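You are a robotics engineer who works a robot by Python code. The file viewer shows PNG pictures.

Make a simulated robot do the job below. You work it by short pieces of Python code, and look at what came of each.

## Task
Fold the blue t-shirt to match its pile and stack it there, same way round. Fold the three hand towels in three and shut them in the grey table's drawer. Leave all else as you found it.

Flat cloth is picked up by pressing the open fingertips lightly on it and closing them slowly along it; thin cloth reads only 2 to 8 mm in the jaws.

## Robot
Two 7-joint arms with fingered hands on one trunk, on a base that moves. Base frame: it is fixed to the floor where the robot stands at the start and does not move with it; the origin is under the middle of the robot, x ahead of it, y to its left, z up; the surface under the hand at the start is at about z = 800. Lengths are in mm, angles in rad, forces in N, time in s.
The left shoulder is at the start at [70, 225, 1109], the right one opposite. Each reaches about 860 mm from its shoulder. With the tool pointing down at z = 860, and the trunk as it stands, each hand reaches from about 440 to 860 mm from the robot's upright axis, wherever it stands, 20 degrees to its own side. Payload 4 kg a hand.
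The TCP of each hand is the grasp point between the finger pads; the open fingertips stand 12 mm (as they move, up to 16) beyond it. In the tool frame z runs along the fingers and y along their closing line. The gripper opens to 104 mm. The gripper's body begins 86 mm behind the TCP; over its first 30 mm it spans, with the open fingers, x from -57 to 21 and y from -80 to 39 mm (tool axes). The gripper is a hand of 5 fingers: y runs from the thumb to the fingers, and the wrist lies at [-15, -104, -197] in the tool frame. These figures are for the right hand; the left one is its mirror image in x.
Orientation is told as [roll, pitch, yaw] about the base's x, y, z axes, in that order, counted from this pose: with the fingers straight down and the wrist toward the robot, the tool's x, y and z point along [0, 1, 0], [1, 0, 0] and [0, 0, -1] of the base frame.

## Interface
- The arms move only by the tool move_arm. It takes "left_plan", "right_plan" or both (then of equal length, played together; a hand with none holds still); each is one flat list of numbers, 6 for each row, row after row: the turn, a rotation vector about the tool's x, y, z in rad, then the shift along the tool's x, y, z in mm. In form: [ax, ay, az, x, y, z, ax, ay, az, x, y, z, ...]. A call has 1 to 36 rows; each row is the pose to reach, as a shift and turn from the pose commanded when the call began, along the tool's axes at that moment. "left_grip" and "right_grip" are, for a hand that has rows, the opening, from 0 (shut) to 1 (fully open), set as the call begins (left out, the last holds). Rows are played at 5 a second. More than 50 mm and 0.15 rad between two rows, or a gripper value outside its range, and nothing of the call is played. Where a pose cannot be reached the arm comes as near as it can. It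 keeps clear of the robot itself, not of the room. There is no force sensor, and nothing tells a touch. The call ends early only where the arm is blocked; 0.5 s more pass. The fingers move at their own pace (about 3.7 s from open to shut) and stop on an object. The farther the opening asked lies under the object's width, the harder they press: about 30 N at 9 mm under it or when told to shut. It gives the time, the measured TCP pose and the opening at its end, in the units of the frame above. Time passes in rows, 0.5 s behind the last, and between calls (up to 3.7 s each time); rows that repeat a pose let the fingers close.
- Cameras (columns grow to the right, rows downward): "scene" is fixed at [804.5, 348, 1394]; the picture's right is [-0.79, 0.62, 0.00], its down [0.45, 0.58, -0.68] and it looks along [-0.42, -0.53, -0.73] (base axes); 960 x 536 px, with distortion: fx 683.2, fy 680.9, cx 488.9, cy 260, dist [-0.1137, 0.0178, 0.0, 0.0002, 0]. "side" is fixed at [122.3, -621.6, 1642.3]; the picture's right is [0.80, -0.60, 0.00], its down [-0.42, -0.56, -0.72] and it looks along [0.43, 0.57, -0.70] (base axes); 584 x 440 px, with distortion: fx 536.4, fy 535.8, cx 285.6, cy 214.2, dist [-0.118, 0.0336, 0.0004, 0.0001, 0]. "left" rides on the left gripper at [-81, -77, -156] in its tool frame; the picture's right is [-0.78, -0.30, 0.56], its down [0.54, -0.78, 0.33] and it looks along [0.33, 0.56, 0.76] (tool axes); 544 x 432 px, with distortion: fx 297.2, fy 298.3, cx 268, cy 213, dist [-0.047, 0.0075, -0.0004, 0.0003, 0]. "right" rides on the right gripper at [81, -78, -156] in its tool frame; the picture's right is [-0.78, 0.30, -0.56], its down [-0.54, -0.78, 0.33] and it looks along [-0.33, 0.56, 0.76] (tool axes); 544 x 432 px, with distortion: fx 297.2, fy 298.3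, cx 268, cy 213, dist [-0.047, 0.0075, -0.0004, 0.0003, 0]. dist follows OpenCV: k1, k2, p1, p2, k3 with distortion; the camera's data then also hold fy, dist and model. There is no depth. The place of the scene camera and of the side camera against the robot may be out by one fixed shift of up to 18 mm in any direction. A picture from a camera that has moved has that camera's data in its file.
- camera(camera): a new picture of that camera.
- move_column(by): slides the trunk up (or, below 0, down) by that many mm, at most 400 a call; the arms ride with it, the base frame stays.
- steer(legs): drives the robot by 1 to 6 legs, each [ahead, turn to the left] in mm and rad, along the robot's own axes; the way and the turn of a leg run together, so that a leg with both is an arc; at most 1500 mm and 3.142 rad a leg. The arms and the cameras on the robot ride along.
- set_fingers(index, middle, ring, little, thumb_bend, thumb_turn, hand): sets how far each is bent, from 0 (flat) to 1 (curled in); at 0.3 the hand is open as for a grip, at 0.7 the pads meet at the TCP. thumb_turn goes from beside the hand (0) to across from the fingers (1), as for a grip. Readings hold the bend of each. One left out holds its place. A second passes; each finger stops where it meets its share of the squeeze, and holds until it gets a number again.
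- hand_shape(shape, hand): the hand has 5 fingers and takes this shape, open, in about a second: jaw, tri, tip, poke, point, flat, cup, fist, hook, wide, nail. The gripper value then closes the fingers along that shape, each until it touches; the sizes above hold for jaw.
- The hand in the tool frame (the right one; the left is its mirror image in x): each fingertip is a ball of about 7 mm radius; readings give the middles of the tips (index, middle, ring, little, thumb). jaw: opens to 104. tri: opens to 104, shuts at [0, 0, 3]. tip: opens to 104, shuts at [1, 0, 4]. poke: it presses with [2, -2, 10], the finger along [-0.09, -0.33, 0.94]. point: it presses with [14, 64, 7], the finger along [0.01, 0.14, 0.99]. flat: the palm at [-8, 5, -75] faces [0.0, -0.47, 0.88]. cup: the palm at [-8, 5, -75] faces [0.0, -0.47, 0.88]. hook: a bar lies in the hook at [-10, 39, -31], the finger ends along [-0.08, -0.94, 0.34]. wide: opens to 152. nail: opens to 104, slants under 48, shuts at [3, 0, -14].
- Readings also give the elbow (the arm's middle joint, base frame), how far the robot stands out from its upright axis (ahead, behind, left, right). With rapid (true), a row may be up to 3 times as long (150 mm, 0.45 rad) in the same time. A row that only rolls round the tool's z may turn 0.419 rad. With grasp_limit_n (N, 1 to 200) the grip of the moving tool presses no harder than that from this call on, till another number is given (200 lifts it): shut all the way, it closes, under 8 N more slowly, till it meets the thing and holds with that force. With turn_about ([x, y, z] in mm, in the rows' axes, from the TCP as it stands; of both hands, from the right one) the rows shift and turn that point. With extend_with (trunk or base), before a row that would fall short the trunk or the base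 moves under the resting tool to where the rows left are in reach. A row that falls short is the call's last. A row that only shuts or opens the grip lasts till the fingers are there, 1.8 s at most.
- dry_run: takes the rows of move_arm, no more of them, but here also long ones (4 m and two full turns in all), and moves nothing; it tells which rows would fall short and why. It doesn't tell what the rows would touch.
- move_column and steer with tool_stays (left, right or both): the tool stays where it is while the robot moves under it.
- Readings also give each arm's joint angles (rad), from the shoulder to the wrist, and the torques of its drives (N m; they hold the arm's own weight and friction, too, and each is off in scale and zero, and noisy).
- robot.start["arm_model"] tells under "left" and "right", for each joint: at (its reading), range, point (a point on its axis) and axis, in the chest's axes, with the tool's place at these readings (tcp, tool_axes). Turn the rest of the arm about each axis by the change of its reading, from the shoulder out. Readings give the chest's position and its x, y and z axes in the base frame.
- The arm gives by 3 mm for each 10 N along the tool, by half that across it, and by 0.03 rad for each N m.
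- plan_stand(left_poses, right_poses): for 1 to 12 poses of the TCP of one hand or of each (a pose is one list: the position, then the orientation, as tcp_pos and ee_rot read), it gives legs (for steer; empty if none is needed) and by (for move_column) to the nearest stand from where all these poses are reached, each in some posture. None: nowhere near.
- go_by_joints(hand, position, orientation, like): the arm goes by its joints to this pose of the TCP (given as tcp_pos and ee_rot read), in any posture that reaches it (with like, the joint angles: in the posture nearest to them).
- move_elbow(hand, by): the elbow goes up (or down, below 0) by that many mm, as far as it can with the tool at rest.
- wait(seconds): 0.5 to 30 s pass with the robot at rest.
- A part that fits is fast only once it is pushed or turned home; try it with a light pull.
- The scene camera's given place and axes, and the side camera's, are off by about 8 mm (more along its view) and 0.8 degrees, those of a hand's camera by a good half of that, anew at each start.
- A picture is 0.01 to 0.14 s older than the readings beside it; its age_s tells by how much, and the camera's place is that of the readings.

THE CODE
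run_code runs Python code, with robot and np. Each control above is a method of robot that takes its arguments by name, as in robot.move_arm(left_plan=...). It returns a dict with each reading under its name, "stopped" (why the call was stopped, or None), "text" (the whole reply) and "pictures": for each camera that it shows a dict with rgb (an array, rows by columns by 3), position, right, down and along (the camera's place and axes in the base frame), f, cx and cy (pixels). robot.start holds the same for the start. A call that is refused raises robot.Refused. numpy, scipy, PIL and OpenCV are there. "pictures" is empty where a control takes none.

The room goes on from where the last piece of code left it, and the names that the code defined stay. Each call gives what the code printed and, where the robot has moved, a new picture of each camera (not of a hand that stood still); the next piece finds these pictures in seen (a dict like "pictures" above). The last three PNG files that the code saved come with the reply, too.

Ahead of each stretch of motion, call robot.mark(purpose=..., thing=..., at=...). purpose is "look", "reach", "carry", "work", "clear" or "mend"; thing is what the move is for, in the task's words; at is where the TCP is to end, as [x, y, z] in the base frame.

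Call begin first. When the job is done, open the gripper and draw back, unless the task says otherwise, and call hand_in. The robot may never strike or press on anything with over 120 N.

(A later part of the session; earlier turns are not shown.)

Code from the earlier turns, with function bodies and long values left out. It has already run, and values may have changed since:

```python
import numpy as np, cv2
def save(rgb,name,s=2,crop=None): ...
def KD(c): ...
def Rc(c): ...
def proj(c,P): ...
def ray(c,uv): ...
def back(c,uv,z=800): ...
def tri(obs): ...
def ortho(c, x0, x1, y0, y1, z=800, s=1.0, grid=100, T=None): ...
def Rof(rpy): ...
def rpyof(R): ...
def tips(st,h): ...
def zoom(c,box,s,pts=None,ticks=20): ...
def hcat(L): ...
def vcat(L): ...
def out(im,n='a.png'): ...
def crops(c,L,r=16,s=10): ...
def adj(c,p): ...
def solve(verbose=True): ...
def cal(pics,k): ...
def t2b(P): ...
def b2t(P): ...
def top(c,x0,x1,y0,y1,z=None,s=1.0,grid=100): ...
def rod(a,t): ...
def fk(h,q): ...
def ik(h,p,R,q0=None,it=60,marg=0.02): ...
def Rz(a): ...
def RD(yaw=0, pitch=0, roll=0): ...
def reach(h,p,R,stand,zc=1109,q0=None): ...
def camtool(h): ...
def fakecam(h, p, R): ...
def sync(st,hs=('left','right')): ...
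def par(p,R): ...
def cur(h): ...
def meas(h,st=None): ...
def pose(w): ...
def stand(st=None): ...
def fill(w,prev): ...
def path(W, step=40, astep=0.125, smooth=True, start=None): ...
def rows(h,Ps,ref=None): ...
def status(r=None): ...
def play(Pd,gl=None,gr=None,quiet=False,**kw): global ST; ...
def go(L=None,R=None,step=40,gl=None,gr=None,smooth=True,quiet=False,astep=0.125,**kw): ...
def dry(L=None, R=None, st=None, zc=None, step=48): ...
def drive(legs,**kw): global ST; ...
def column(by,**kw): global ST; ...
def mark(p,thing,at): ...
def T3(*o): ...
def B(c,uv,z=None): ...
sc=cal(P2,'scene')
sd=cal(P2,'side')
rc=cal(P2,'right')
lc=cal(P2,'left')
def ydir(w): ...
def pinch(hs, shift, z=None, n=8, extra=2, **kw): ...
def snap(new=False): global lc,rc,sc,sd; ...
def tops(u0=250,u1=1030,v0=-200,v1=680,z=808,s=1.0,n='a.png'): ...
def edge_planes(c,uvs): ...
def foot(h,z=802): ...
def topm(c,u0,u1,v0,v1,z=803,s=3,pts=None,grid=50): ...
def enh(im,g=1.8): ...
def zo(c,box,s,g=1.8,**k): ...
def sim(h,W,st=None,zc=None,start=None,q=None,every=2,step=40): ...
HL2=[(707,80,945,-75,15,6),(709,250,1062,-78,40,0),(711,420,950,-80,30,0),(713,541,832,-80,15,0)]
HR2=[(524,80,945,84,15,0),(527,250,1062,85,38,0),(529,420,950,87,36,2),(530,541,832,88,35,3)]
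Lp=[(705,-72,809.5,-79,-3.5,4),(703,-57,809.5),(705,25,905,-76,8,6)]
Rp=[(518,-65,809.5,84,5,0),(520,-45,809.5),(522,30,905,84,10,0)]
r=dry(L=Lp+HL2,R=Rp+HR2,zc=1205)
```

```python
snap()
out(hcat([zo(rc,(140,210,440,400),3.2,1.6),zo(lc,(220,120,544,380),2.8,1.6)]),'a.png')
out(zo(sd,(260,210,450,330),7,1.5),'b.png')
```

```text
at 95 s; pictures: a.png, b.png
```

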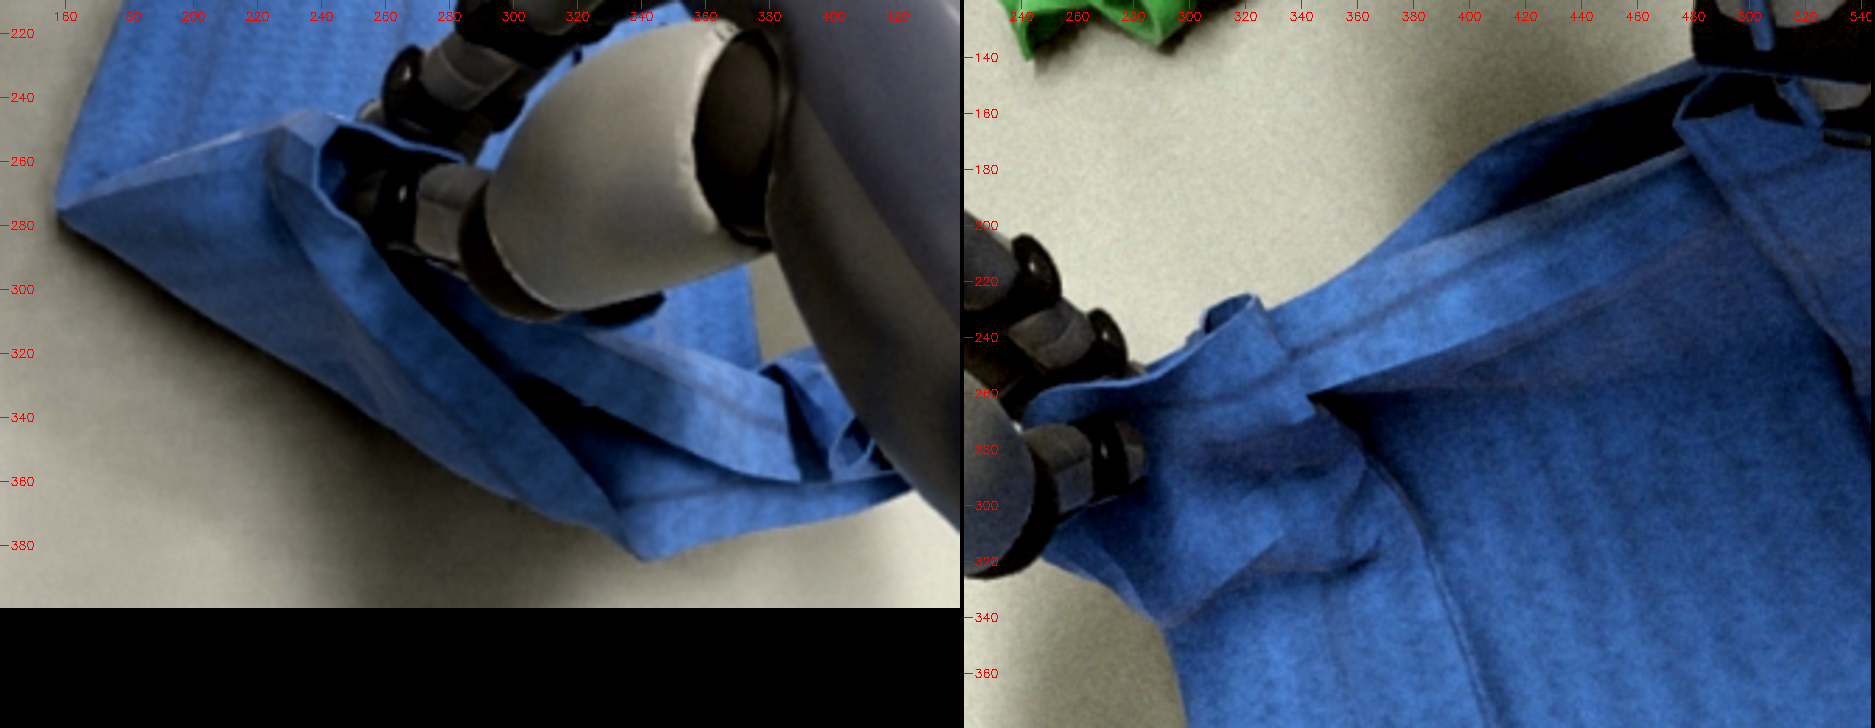

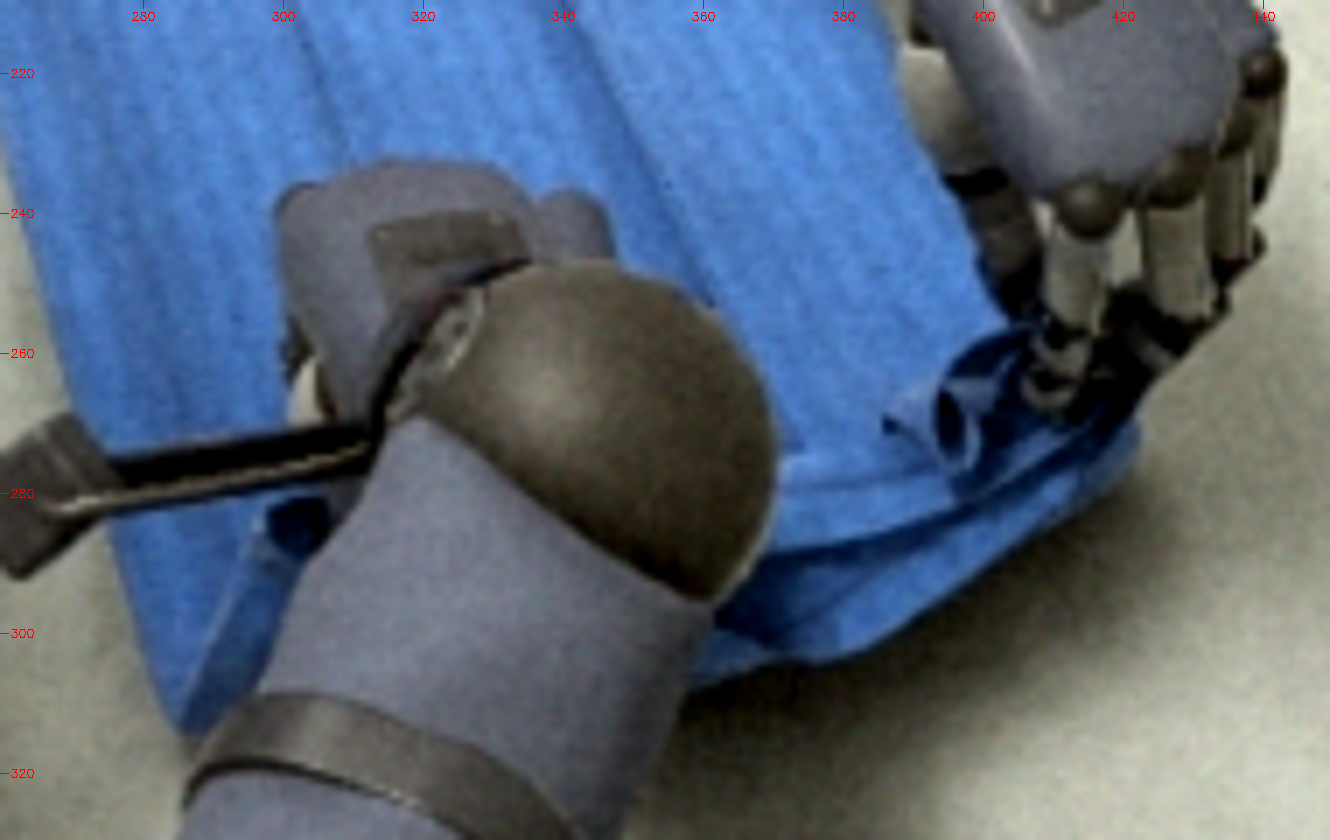

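```python
HL3=[(707,140,1005,-76,25,4),(709,255,1085,-78,42,0),(711,380,1010,-80,35,0)]
HR3=[(523,140,1005,84,24,0),(524,255,1085,85,42,0),(526,380,1010,87,38,2)]
r=dry(L=HL3+[(713,541,832,-80,15,0)],R=HR3+[(528,541,832,88,33,3)])
if 'short' not in r['text']: go(L=HL3,R=HR3,step=28)
```

```text
every row is in reach
left fingertips at the last pose, as now bent (base frame): [[859.0, 223.0, 830.0], [877.0, 219.0, 829.0], [893.0, 222.0, 834.0], [908.0, 220.0, 846.0], [868.0, 233.0, 829.0]]
right fingertips at the last pose, as now bent (base frame): [[691.0, 304.0, 830.0], [706.0, 299.0, 831.0], [722.0, 287.0, 831.0], [735.0, 276.0, 842.0], [693.0, 291.0, 823.0]]
left [ 712.1  379.9 1011.3  -80.    34.8   -0.1] gap 0.0 q [ 0.76  1.08 -0.76  1.66  2.37 -1.03 -1.26] elbow [ 405.  692. 1093.]
right [ 528.4  379.8 1010.1   86.5   38.3    2.2] gap 0.0 q [ 0.61  0.16 -1.01  2.06  1.   -0.87 -0.2 ] elbow [461. -80. 941.]
stand [201.4 187.6  -1.3] chest z 1204.4 stopped None t 99.7
at 100 s; pictures: scene, right, left, side
```

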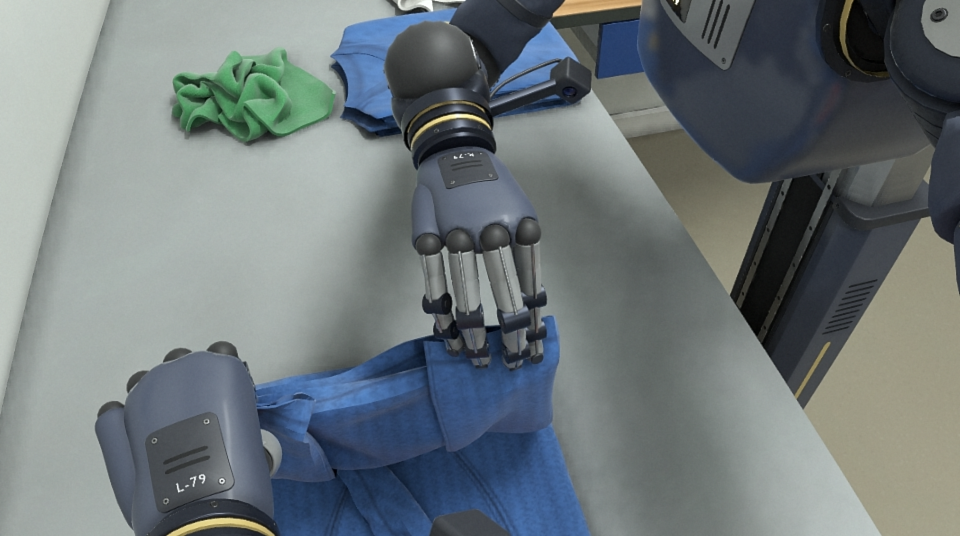

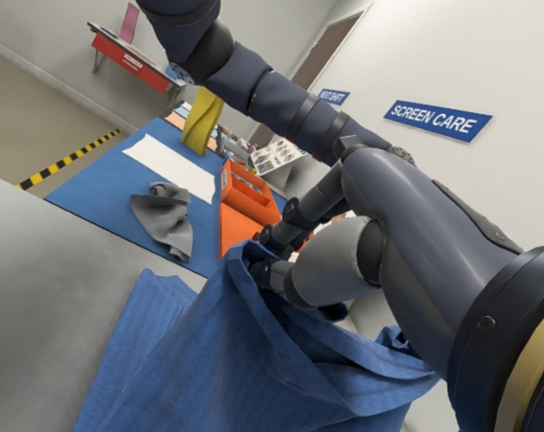

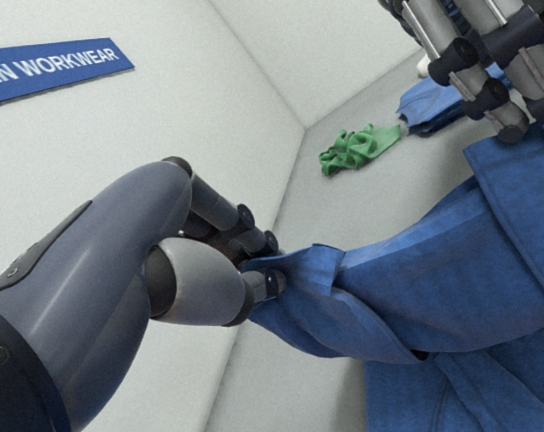

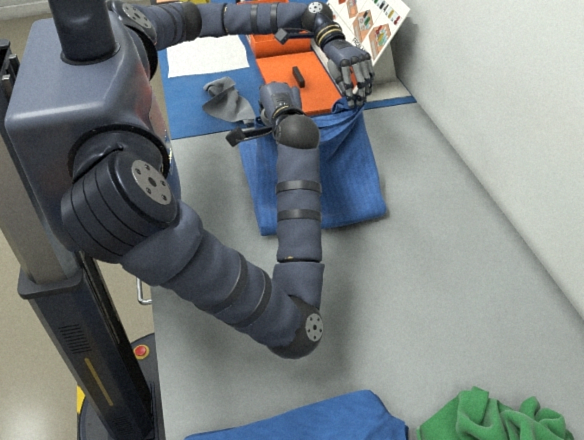

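```python
snap(); print('spine',B(sd,[(262,234),(387,213)],810))
go(L=[(712,470,920,-80,25,0),(713,530,858,-80,17,0),(713,543,834,-80,15,0)],R=[(527,470,920,88,35,3),(528,530,858,88,33,3),(528,543,834,88,32,3)],step=[24,20,12])
snap(True); tops(400,850,150,680,z=815,s=1.7)
```

```text
spine [[479.7 242.1 810. ]
 [757.3 232.8 810. ]]
left [713.8 543.6 835.5 -80.   14.7  -0. ] gap 0.0 q [ 0.68  1.05 -0.84  1.18  2.16 -1.27 -1.62] elbow [ 400.  686. 1075.]
right [529.2 543.3 834.9  87.7  32.1   2.9] gap 0.0 q [ 0.8  -0.22 -1.56  1.23  1.19 -0.3  -0.36] elbow [496.  46. 985.]
stand [201.4 187.6  -1.3] chest z 1205.0 stopped None t 108.1
at 108 s; pictures: scene, right, left, side, a.png
```

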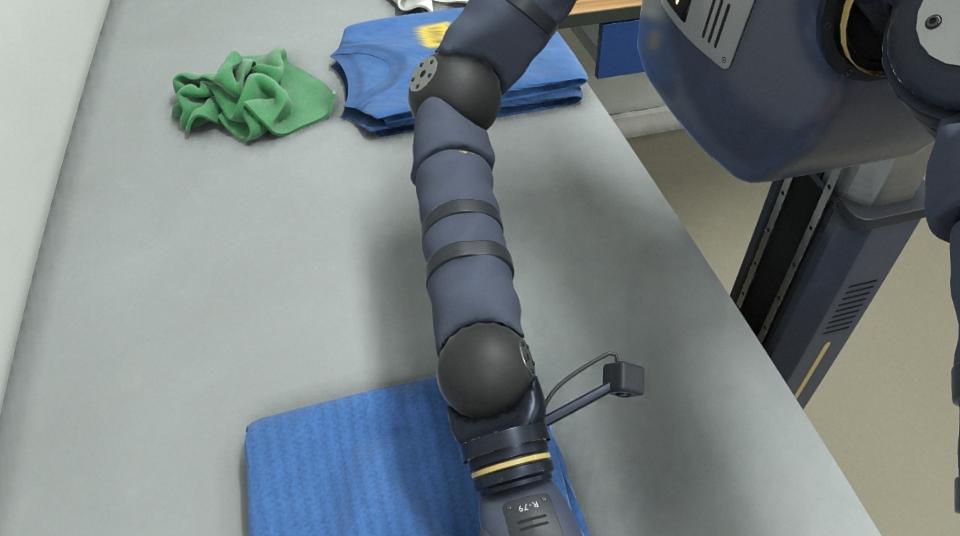

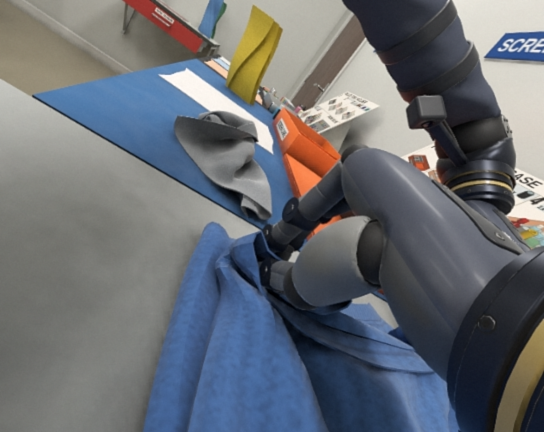

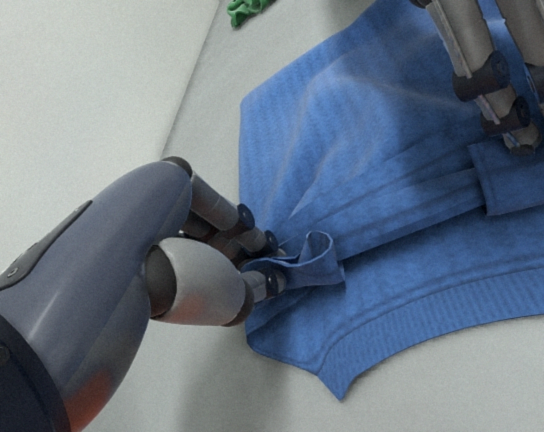

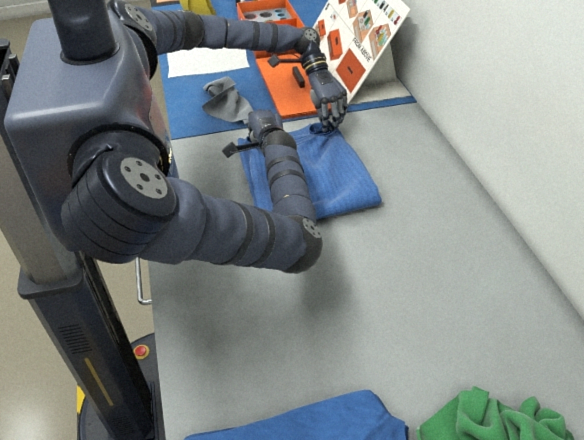

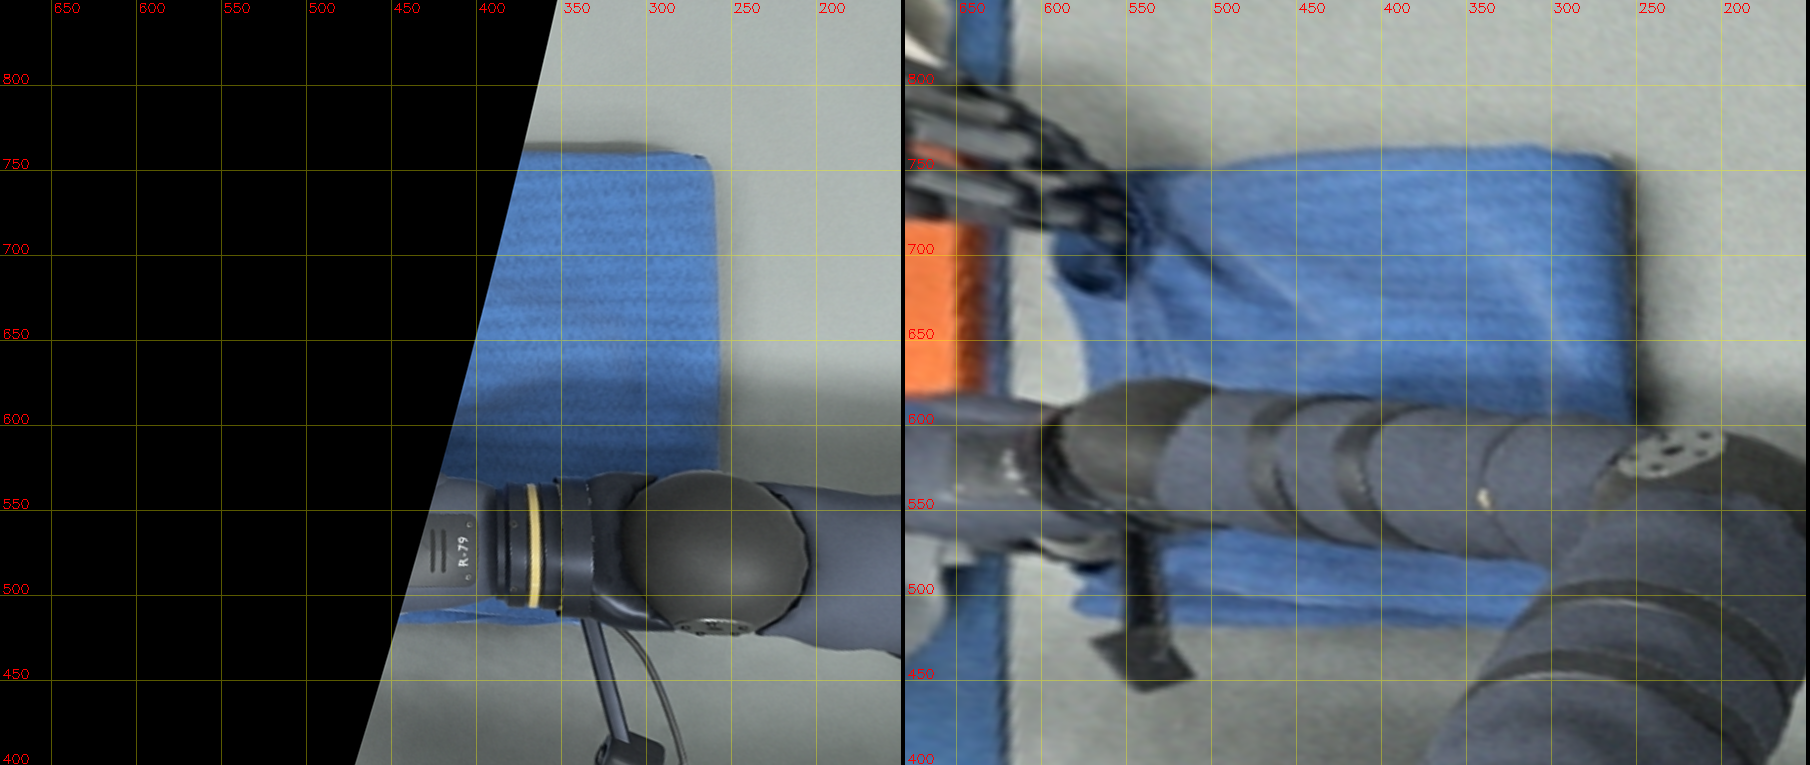

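```python
L=[(713,552,835,-80,12,0),(713,572,838,-80,8,0),(713,580,868,-82,5,0),(720,430,905,-88,0,0)]
R=[(528,548,836,88,32,3),(528,552,842,88,33,3),(528,540,875,86,33,2),(515,400,905,55,15,0)]
r=dry(L=L,R=R)
if 'short' not in r['text']:
    mark('clear','blue t-shirt',L[-1])
    go(L=L,R=R,step=[4,8,20,35],gl=0.36,gr=0.36)
    snap(True); tops(400,850,150,680,z=818,s=1.7)
```

```text
every row is in reach
left fingertips at the last pose, as now bent (base frame): [[823.0, 120.0, 901.0], [841.0, 113.0, 900.0], [856.0, 113.0, 906.0], [870.0, 105.0, 918.0], [834.0, 129.0, 903.0]]
right fingertips at the last pose, as now bent (base frame): [[628.0, 180.0, 902.0], [638.0, 168.0, 901.0], [645.0, 149.0, 905.0], [652.0, 136.0, 917.0], [621.0, 167.0, 898.0]]
left [720.9 429.6 905.7 -87.7  -0.4   0. ] gap 37.4 q [ 0.95  0.96 -0.99  1.55  1.79 -1.3  -1.09] elbow [ 451.  667. 1096.]
right [517.  400.2 905.8  54.4  15.4   0.3] gap 38.6 q [ 0.73 -0.01 -1.46  2.    0.15 -1.31  0.78] elbow [487. -21. 961.]
stand [201.4 187.6  -1.3] chest z 1204.9 stopped None t 111.0
at 111 s; pictures: scene, right, left, side, a.png
```

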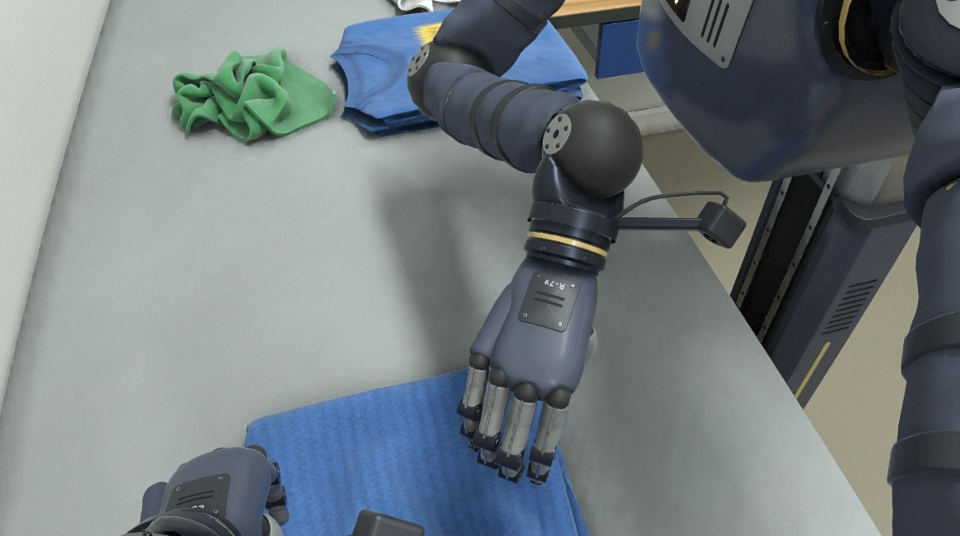

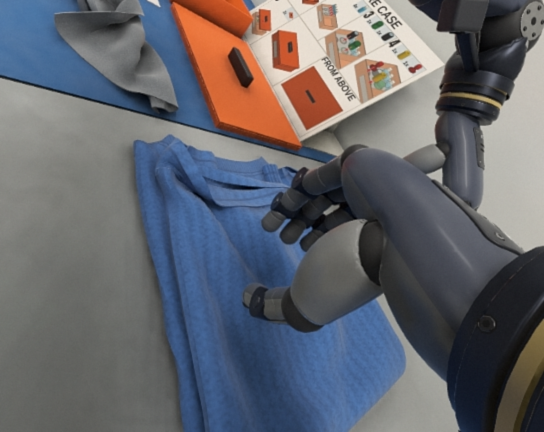

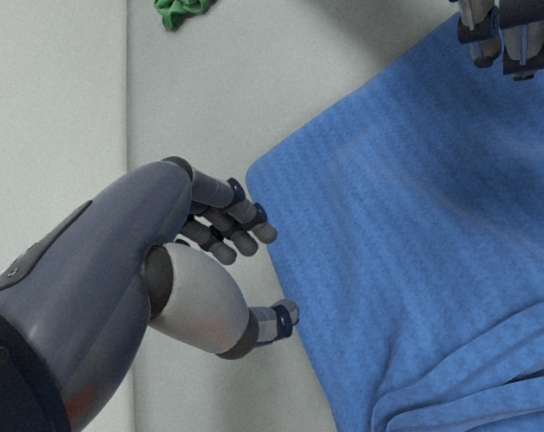

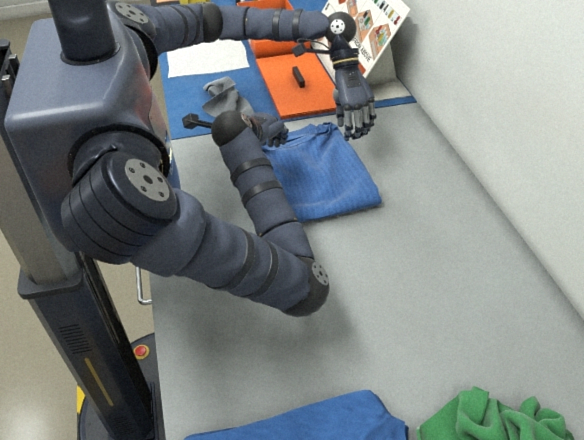

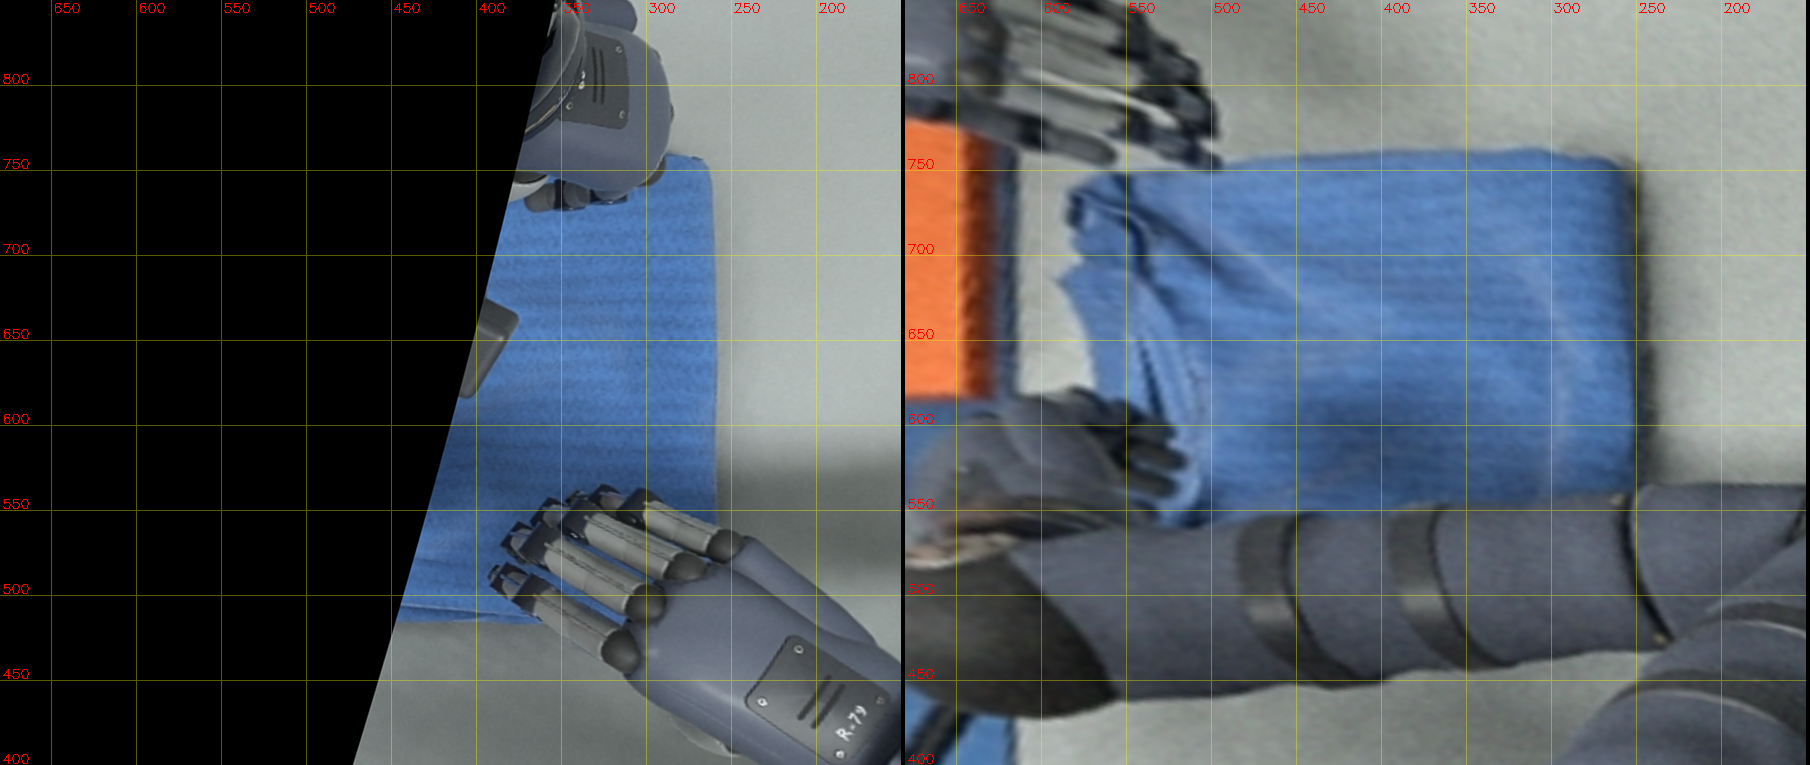

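```python
print(B(sd,[(301,221),(382,205)],806),B(sc,[(247,428),(300,408),(460,370)],818))
for st,zc in [((110,190,0),1250),((110,190,0),1205),((140,190,10),1250),((80,190,0),1250)]:
    print(st,zc)
    LL=[(735,300,850,-100,0,0),(735,272,812,-102,0,0),(730,330,950,-100,10,0),(720,400,1100,-95,30,0),(690,450,1230,-70,45,0)]
    RR=[(510,300,870,0,0,0),(510,280,850,-60,0,0),(510,272,812,-72,0,0),(510,330,950,-65,10,0),(510,400,1100,-45,30,0),(520,330,1230,-20,45,0)]
    dry(L=LL,st=st,zc=zc);dry(R=RR,st=st,zc=zc)
```

```text
[[570.2 261.7 806. ]
 [758.  263.1 806. ]] [[756.7 270.  818. ]
 [705.9 261.1 818. ]
 [549.3 259.2 818. ]]
(110, 190, 0) 1250
every row is in reach
left fingertips at the last pose, as now bent (base frame): [[887.0, 79.0, 1201.0], [904.0, 78.0, 1201.0], [921.0, 80.0, 1204.0], [936.0, 86.0, 1214.0], [895.0, 117.0, 1165.0]]
right hand would fall short: row 4, 5, 6 (row 4: the arm would meet the robot's body; short by 100.0 mm and 0.157 rad; no clear posture reaches the last pose from here; it does with the base -200.0 mm ahead and 0.0 to the left; it does with the tool turned by [0.227, 0.035, 0.122] rad about the base axes; with extend_with the robot looks for a place from which the rows are in reach)
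right fingertips at the last pose, as now bent (base frame): [[710.0, 48.0, 1200.0], [698.0, 36.0, 1200.0], [685.0, 26.0, 1203.0], [670.0, 20.0, 1213.0], [678.0, 70.0, 1164.0]]
(110, 190, 0) 1205
every row is in reach
left fingertips at the last pose, as now bent (base frame): [[887.0, 79.0, 1246.0], [904.0, 78.0, 1246.0], [921.0, 79.0, 1249.0], [936.0, 86.0, 1259.0], [895.0, 117.0, 1210.0]]
right hand would fall short: row 4, 5, 6 (row 4: the arm would meet the robot's body; short by 89.0 mm and 0.14 rad; no clear posture reaches the last pose from here; it does with the base -200.0 mm ahead and 0.0 to the left; it does with the tool turned by [0.227, 0.035, 0.122] rad about the base axes; with extend_with the robot looks for a place from which the rows are in reach)
right fingertips at the last pose, as now bent (base frame): [[710.0, 48.0, 1245.0], [698.0, 36.0, 1244.0], [685.0, 26.0, 1248.0], [670.0, 20.0, 1258.0], [678.0, 70.0, 1209.0]]
(140, 190, 10) 1250
left hand would fall short: row 2 (row 2: the arm is stretched; short by 28.0 mm and 0.017 rad; another posture of the arm reaches the last pose; with extend_with the robot looks for a place from which the rows are in reach)
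left fingertips at the last pose, as now bent (base frame): [[849.0, -13.0, 1201.0], [866.0, -17.0, 1201.0], [883.0, -18.0, 1204.0], [899.0, -15.0, 1214.0], [864.0, 23.0, 1164.0]]
right hand would fall short: row 3, 4, 5, 6 (row 3: joint 6, 7 at its end (1 is at the shoulder); short by 17.0 mm and 0.087 rad; the last pose is in reach with the trunk moved by -150.0 mm; with extend_with the robot looks for a place from which the rows are in reach)
right fingertips at the last pose, as now bent (base frame): [[670.0, -13.0, 1200.0], [656.0, -22.0, 1199.0], [641.0, -30.0, 1203.0], [625.0, -33.0, 1213.0], [642.0, 14.0, 1163.0]]
(80, 190, 0) 1250
left hand would fall short: row 1, 2, 3 (row 1: the arm is stretched; short by 15.0 mm and 0.017 rad; another posture of the arm reaches the last pose; with extend_with the robot looks for a place from which the rows are in reach)
left fingertips at the last pose, as now bent (base frame): [[914.0, 67.0, 1201.0], [931.0, 66.0, 1201.0], [948.0, 68.0, 1204.0], [964.0, 74.0, 1214.0], [923.0, 105.0, 1165.0]]
right hand would fall short: row 4, 5, 6 (row 4: the arm would meet the robot's body; short by 105.0 mm and 0.157 rad; no clear posture reaches the last pose from here; it does with the base -200.0 mm ahead and 0.0 to the left; it does with the tool turned by [0.227, 0.035, 0.122] rad about the base axes; with extend_with the robot looks for a place from which the rows are in reach)
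right fingertips at the last pose, as now bent (base frame): [[737.0, 36.0, 1200.0], [725.0, 24.0, 1199.0], [713.0, 14.0, 1203.0], [697.0, 8.0, 1213.0], [706.0, 58.0, 1164.0]]
at 111 s; pictures: scene, side
```

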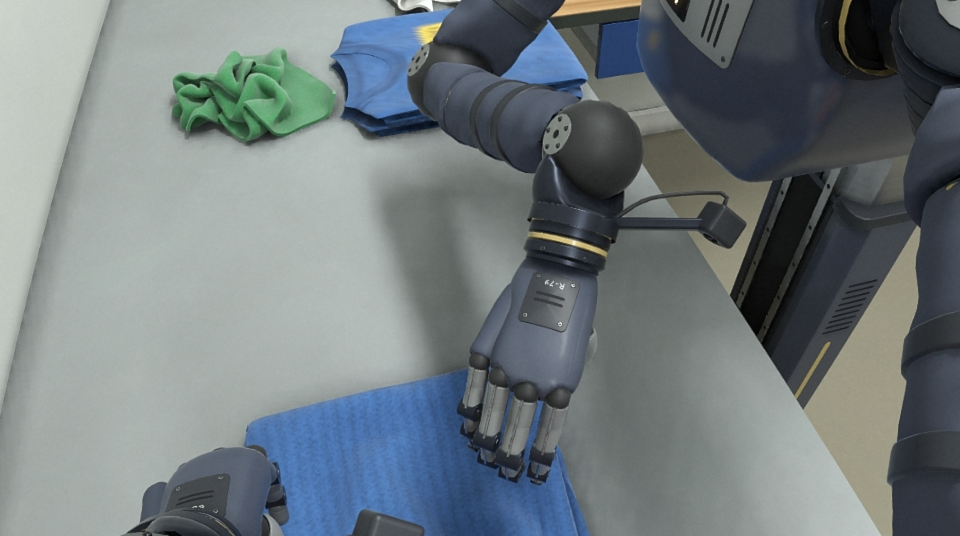

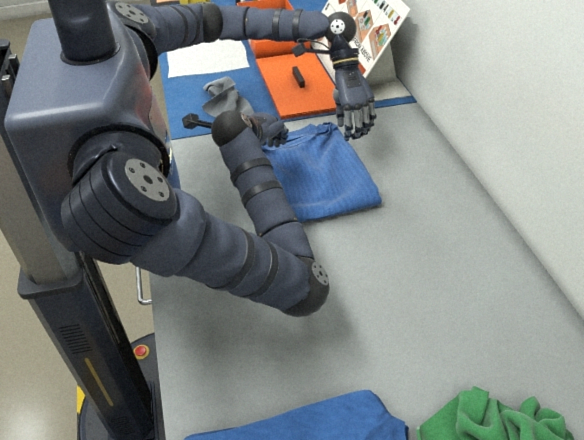

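```python
def pair(c,phi,half,yl,yr,pitch):
    d=np.array([np.cos(np.radians(phi)),np.sin(np.radians(phi)),0])*half; c=np.array(c,float)
    return tuple(c+d)+(yl+phi,pitch,0),tuple(c-d)+(yr+phi,pitch,0)
lift=[pair(c,p,112,-102,-74,pt) for c,p,pt in [((622,272,812),0,0),((625,245,880),5,5),((640,200,980),28,18),((665,130,1100),62,34),((690,40,1235),90,45)]]
LL=[(735,300,860,-100,0,0)]+[a for a,b in lift]; RR=[(505,290,870,-60,0,0)]+[b for a,b in lift]
for zc in (1205,1250): dry(L=LL,R=[(470,330,900,0,0,0)]*0+RR,st=(112,190,-1.3),zc=zc)
lay=[pair(c,90,112,-102,-74,pt) for c,pt in [((560,-294,1235),45),((648,-294,1205),48),((460,-294,1030),42),((278,-294,862),40)]]
for st in [(-140,-80,-5),(-130,-100,-5),(-100,-100,-10),(-150,-120,0)]:
  for zc in (1205,1280):
    print(st,zc,end=' '); dry(L=[a for a,b in lay],R=[b for a,b in lay],st=st,zc=zc) 
```

```text
every row is in reach
left fingertips at the last pose, as now bent (base frame): [[792.0, -177.0, 1250.0], [802.0, -163.0, 1250.0], [809.0, -148.0, 1253.0], [812.0, -132.0, 1263.0], [764.0, -151.0, 1214.0]]
right fingertips at the last pose, as now bent (base frame): [[713.0, -364.0, 1249.0], [710.0, -381.0, 1248.0], [706.0, -397.0, 1252.0], [698.0, -411.0, 1261.0], [674.0, -366.0, 1212.0]]
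every row is in reach
left fingertips at the last pose, as now bent (base frame): [[792.0, -177.0, 1205.0], [802.0, -163.0, 1205.0], [809.0, -148.0, 1208.0], [812.0, -131.0, 1218.0], [764.0, -151.0, 1169.0]]
right fingertips at the last pose, as now bent (base frame): [[713.0, -364.0, 1204.0], [710.0, -381.0, 1203.0], [706.0, -397.0, 1207.0], [698.0, -411.0, 1216.0], [674.0, -366.0, 1167.0]]
(-140, -80, -5) 1205 every row is in reach
left fingertips at the last pose, as now bent (base frame): [[638.0, -151.0, 876.0], [646.0, -136.0, 876.0], [653.0, -120.0, 879.0], [655.0, -104.0, 889.0], [605.0, -124.0, 843.0]]
right fingertips at the last pose, as now bent (base frame): [[571.0, -341.0, 874.0], [569.0, -358.0, 873.0], [567.0, -374.0, 877.0], [560.0, -389.0, 888.0], [529.0, -345.0, 841.0]]
(-140, -80, -5) 1280 every row is in reach
left fingertips at the last pose, as now bent (base frame): [[637.0, -150.0, 801.0], [646.0, -136.0, 801.0], [653.0, -120.0, 804.0], [655.0, -104.0, 814.0], [605.0, -124.0, 768.0]]
right fingertips at the last pose, as now bent (base frame): [[571.0, -341.0, 799.0], [569.0, -358.0, 798.0], [566.0, -374.0, 802.0], [560.0, -389.0, 813.0], [529.0, -345.0, 766.0]]
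(-130, -100, -5) 1205 every row is in reach
left fingertips at the last pose, as now bent (base frame): [[635.0, -128.0, 876.0], [643.0, -114.0, 876.0], [650.0, -98.0, 879.0], [652.0, -82.0, 890.0], [602.0, -102.0, 843.0]]
right fingertips at the last pose, as now bent (base frame): [[568.0, -319.0, 874.0], [566.0, -336.0, 874.0], [564.0, -352.0, 877.0], [557.0, -367.0, 888.0], [526.0, -323.0, 841.0]]
(-130, -100, -5) 1280 every row is in reach
left fingertips at the last pose, as now bent (base frame): [[634.0, -128.0, 801.0], [643.0, -114.0, 801.0], [650.0, -98.0, 804.0], [652.0, -82.0, 815.0], [602.0, -102.0, 768.0]]
right fingertips at the last pose, as now bent (base frame): [[568.0, -319.0, 799.0], [566.0, -336.0, 799.0], [563.0, -352.0, 802.0], [557.0, -367.0, 813.0], [526.0, -323.0, 766.0]]
(-100, -100, -10) 1205 every row is in reach
left fingertips at the last pose, as now bent (base frame): [[624.0, -88.0, 876.0], [631.0, -72.0, 876.0], [636.0, -56.0, 879.0], [637.0, -40.0, 890.0], [589.0, -64.0, 843.0]]
right fingertips at the last pose, as now bent (base frame): [[574.0, -284.0, 874.0], [574.0, -301.0, 874.0], [573.0, -317.0, 877.0], [567.0, -332.0, 888.0], [533.0, -291.0, 841.0]]
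(-100, -100, -10) 1280 every row is in reach
left fingertips at the last pose, as now bent (base frame): [[623.0, -87.0, 801.0], [631.0, -72.0, 801.0], [636.0, -56.0, 804.0], [637.0, -40.0, 815.0], [589.0, -64.0, 768.0]]
right fingertips at the last pose, as now bent (base frame): [[574.0, -283.0, 799.0], [574.0, -300.0, 799.0], [572.0, -316.0, 802.0], [567.0, -332.0, 813.0], [533.0, -291.0, 766.0]]
(-150, -120, 0) 1205 every row is in reach
left fingertips at the last pose, as now bent (base frame): [[640.0, -150.0, 876.0], [650.0, -136.0, 876.0], [657.0, -121.0, 879.0], [661.0, -105.0, 889.0], [610.0, -121.0, 843.0]]
right fingertips at the last pose, as now bent (base frame): [[557.0, -335.0, 874.0], [554.0, -351.0, 873.0], [550.0, -367.0, 877.0], [541.0, -381.0, 888.0], [515.0, -335.0, 841.0]]
(-150, -120, 0) 1280 every row is in reach
left fingertips at the last pose, as now bent (base frame): [[640.0, -150.0, 801.0], [650.0, -136.0, 801.0], [657.0, -121.0, 804.0], [661.0, -105.0, 814.0], [610.0, -121.0, 768.0]]
right fingertips at the last pose, as now bent (base frame): [[557.0, -334.0, 799.0], [554.0, -351.0, 798.0], [550.0, -367.0, 802.0], [541.0, -381.0, 813.0], [515.0, -334.0, 766.0]]
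at 111 s; pictures: scene, side
```

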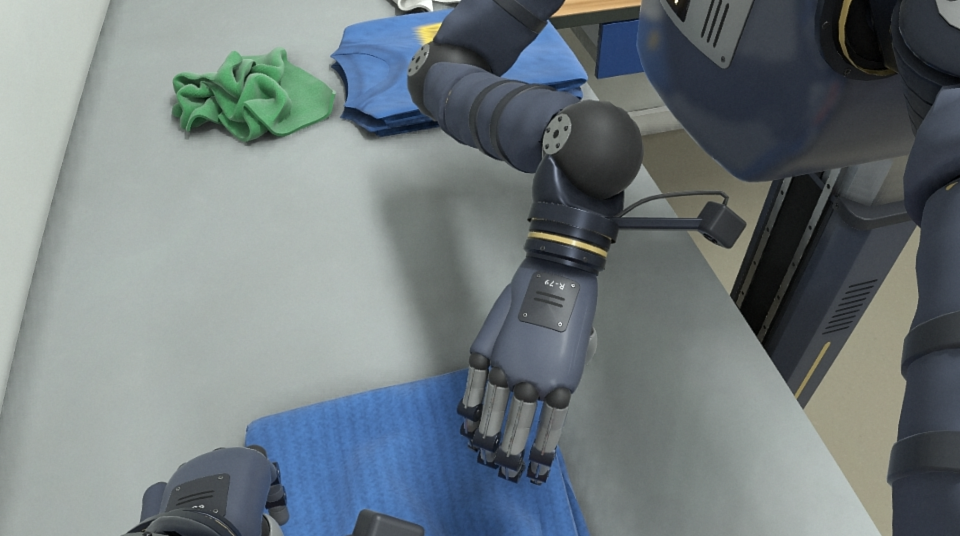

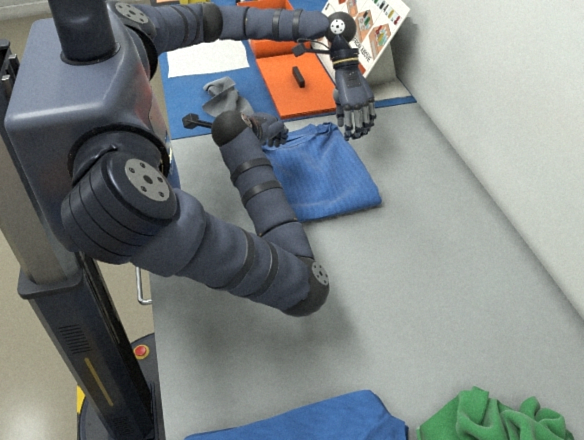

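```python
mark('reach','blue t-shirt',(730,271,842))
drive([[-82,0]],tool_stays='both')
L=[(728,340,885,-94,-4,0),(730,271,845,-98,-8,0)];R=[(506,320,890,-20,0,0),(512,270,845,-74,-8,0)]
r=dry(L=L+[(730,271,811,-98,-9,0)],R=R+[(512,270,811,-74,-9,0)])
if 'short' not in r['text']:
    go(L=L,R=R,gl=0.32,gr=0.32,step=35,astep=0.135)
    snap(True)
    out(hcat([topm(lc,640,820,200,380,pts=b2t(foot('left')),s=4,z=814),topm(rc,430,610,200,380,pts=b2t(foot('right')),s=4,z=814)]))
```

```text
left [720.9 430.1 905.8 -87.8  -0.3   0. ] gap 37.4 q [ 1.1   0.72 -1.02  1.12  1.77 -1.4  -1.26] elbow [ 431.  612. 1098.]
right [516.3 400.  905.2  54.7  15.2   0. ] gap 38.6 q [ 0.82  0.02 -1.35  1.83  0.32 -1.14  0.66] elbow [427. -31. 983.]
stand [114.5 187.3  -1. ] chest z 1205.5 stopped None t 113.3
every row is in reach
left fingertips at the last pose, as now bent (base frame): [[760.0, -47.0, 803.0], [774.0, -56.0, 803.0], [789.0, -65.0, 807.0], [800.0, -76.0, 819.0], [791.0, -5.0, 813.0]]
right fingertips at the last pose, as now bent (base frame): [[579.0, 28.0, 803.0], [563.0, 31.0, 803.0], [547.0, 31.0, 807.0], [531.0, 29.0, 819.0], [579.0, 81.0, 812.0]]
left [730.1 270.6 844.9 -98.2  -8.2   0. ] gap 32.9 q [ 1.14  0.33 -1.18  0.95  1.58 -1.32 -1.21] elbow [ 486.  495. 1080.]
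right [512.  269.6 845.3 -74.   -7.9   0.2] gap 31.9 q [ 1.18 -0.16 -1.66  1.48  1.08 -2.01  2.92] elbow [ 481.   29. 1080.]
stand [114.7 187.3  -1. ] chest z 1205.1 stopped None t 117.3
at 117 s; pictures: scene, right, left, side, a.png
```

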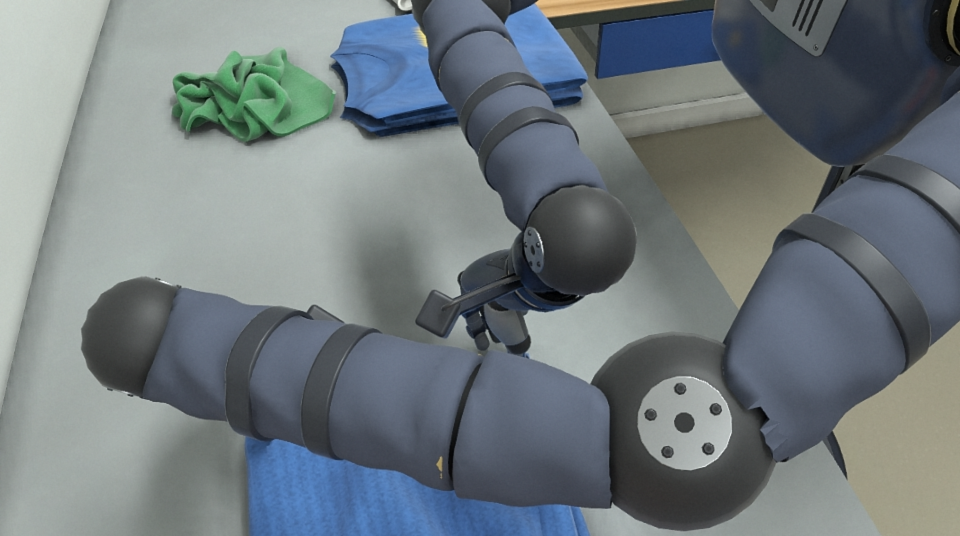

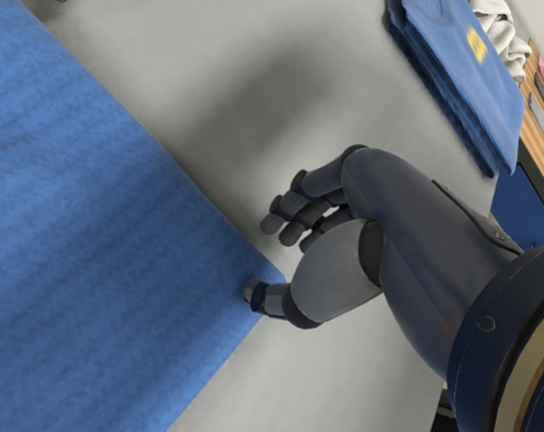

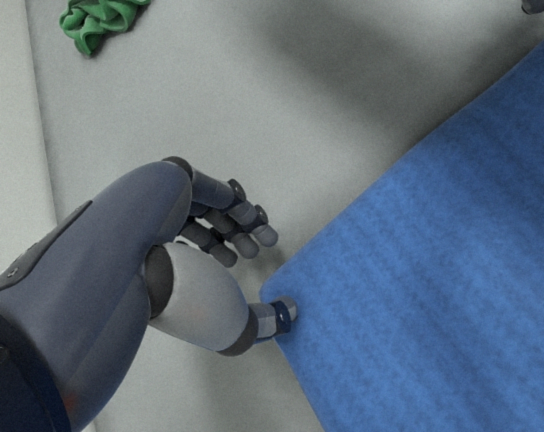

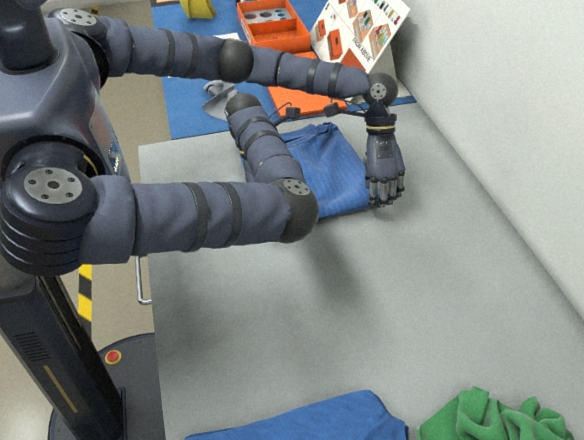

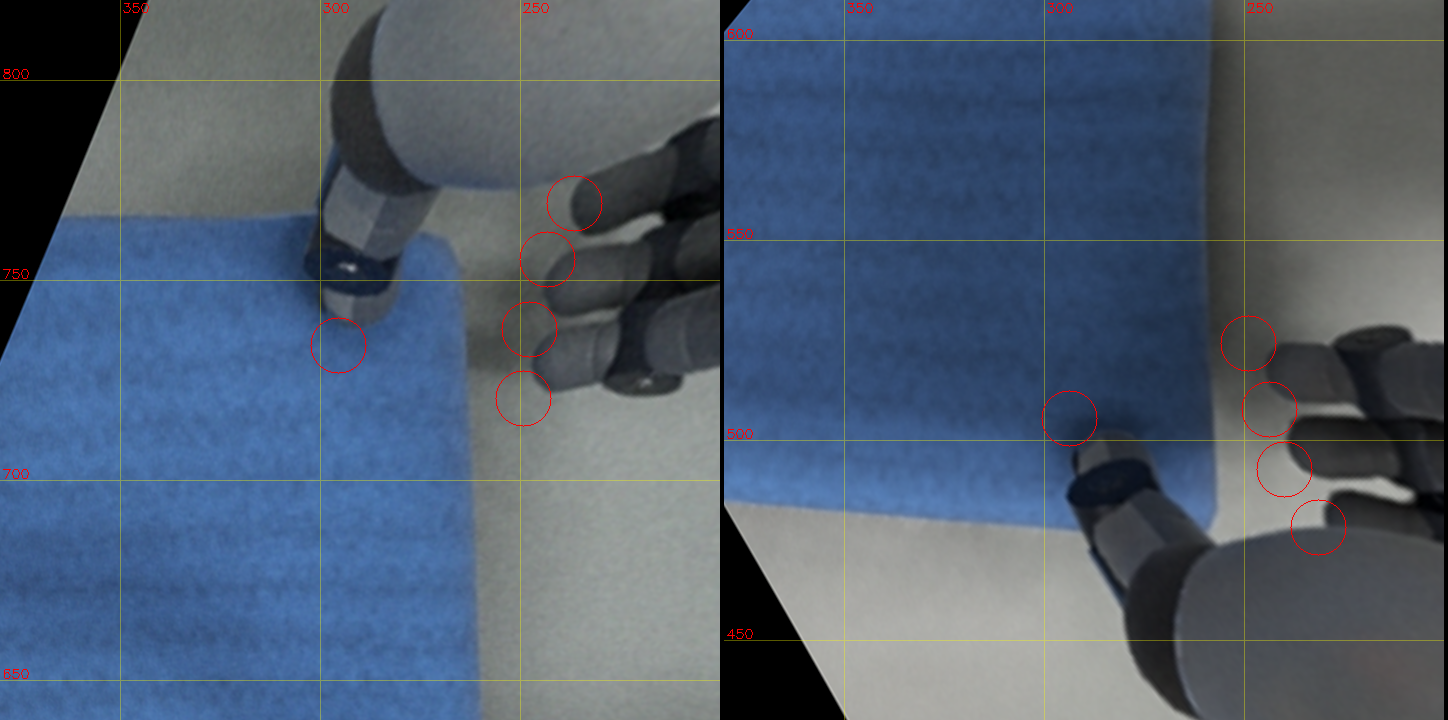

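```python
HALF=110
lift=[pair(c,p,HALF,-98,-74,pt) for c,p,pt in [((622,268,850),2,-2),((628,240,910),10,7),((640,200,985),28,18),((665,130,1100),62,34),((690,40,1240),90,45)]]
Lg=[(731,274,825,-98,-8.5,0),(731,274,811,-98,-9,0)];Rg=[(511,271,825,-74,-8.5,0),(511,271,811,-74,-9,0)]
r=dry(L=Lg+[(732,285,811)]+[a for a,b in lift],R=Rg+[(508,282,811)]+[b for a,b in lift])
if 'short' not in r['text']:
    go(L=Lg,R=Rg,step=[10,5])
    mark('carry','blue t-shirt',(278,-184,862))
    pinch(['left','right'],-10,z=811,n=5,extra=3)
    go(L=[a for a,b in lift[:3]],R=[b for a,b in lift[:3]],step=22)
```

```text
every row is in reach
left fingertips at the last pose, as now bent (base frame): [[708.0, -140.0, 1254.0], [716.0, -125.0, 1254.0], [723.0, -109.0, 1257.0], [725.0, -93.0, 1268.0], [681.0, -117.0, 1221.0]]
right fingertips at the last pose, as now bent (base frame): [[631.0, -325.0, 1253.0], [629.0, -342.0, 1254.0], [625.0, -358.0, 1257.0], [616.0, -373.0, 1267.0], [596.0, -327.0, 1221.0]]
left [730.9 272.4 814.9 -98.   -9.2   0.3] gap 34.8 q [ 1.11  0.3  -1.19  0.88  1.55 -1.29 -1.26] elbow [ 484.  484. 1069.]
right [511.2 270.1 815.5 -74.   -9.1   0.2] gap 33.1 q [ 1.13 -0.16 -1.69  1.44  1.03 -1.94  2.9 ] elbow [ 475.   27. 1065.]
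stand [114.7 187.3  -1. ] chest z 1205.4 stopped None t 118.7
left [732.3 283.  814.7 -98.   -9.2   0.3] gap 2.1 q [ 1.11  0.31 -1.18  0.88  1.55 -1.29 -1.28] elbow [ 483.  489. 1069.]
right [507.3 281.  814.9 -74.   -9.6   0.1] gap 0.0 q [ 1.12 -0.18 -1.69  1.41  1.03 -1.94  2.9 ] elbow [ 472.   36. 1064.]
stand [114.7 187.3  -1. ] chest z 1205.2 stopped None t 120.9
left [736.9 250.7 985.9 -70.1  18.    0.1] gap 0.0 q [ 1.07  0.6  -0.95  1.44  1.65 -0.99 -0.66] elbow [ 446.  580. 1079.]
right [542.2 147.1 985.6 -46.   18.   -0.1] gap 0.0 q [ 1.82 -0.04 -1.96  2.    1.3  -2.    2.76] elbow [ 504.  -12. 1279.]
stand [114.7 187.3  -1. ] chest z 1204.6 stopped None t 123.6
at 124 s; pictures: scene, right, left, side
```

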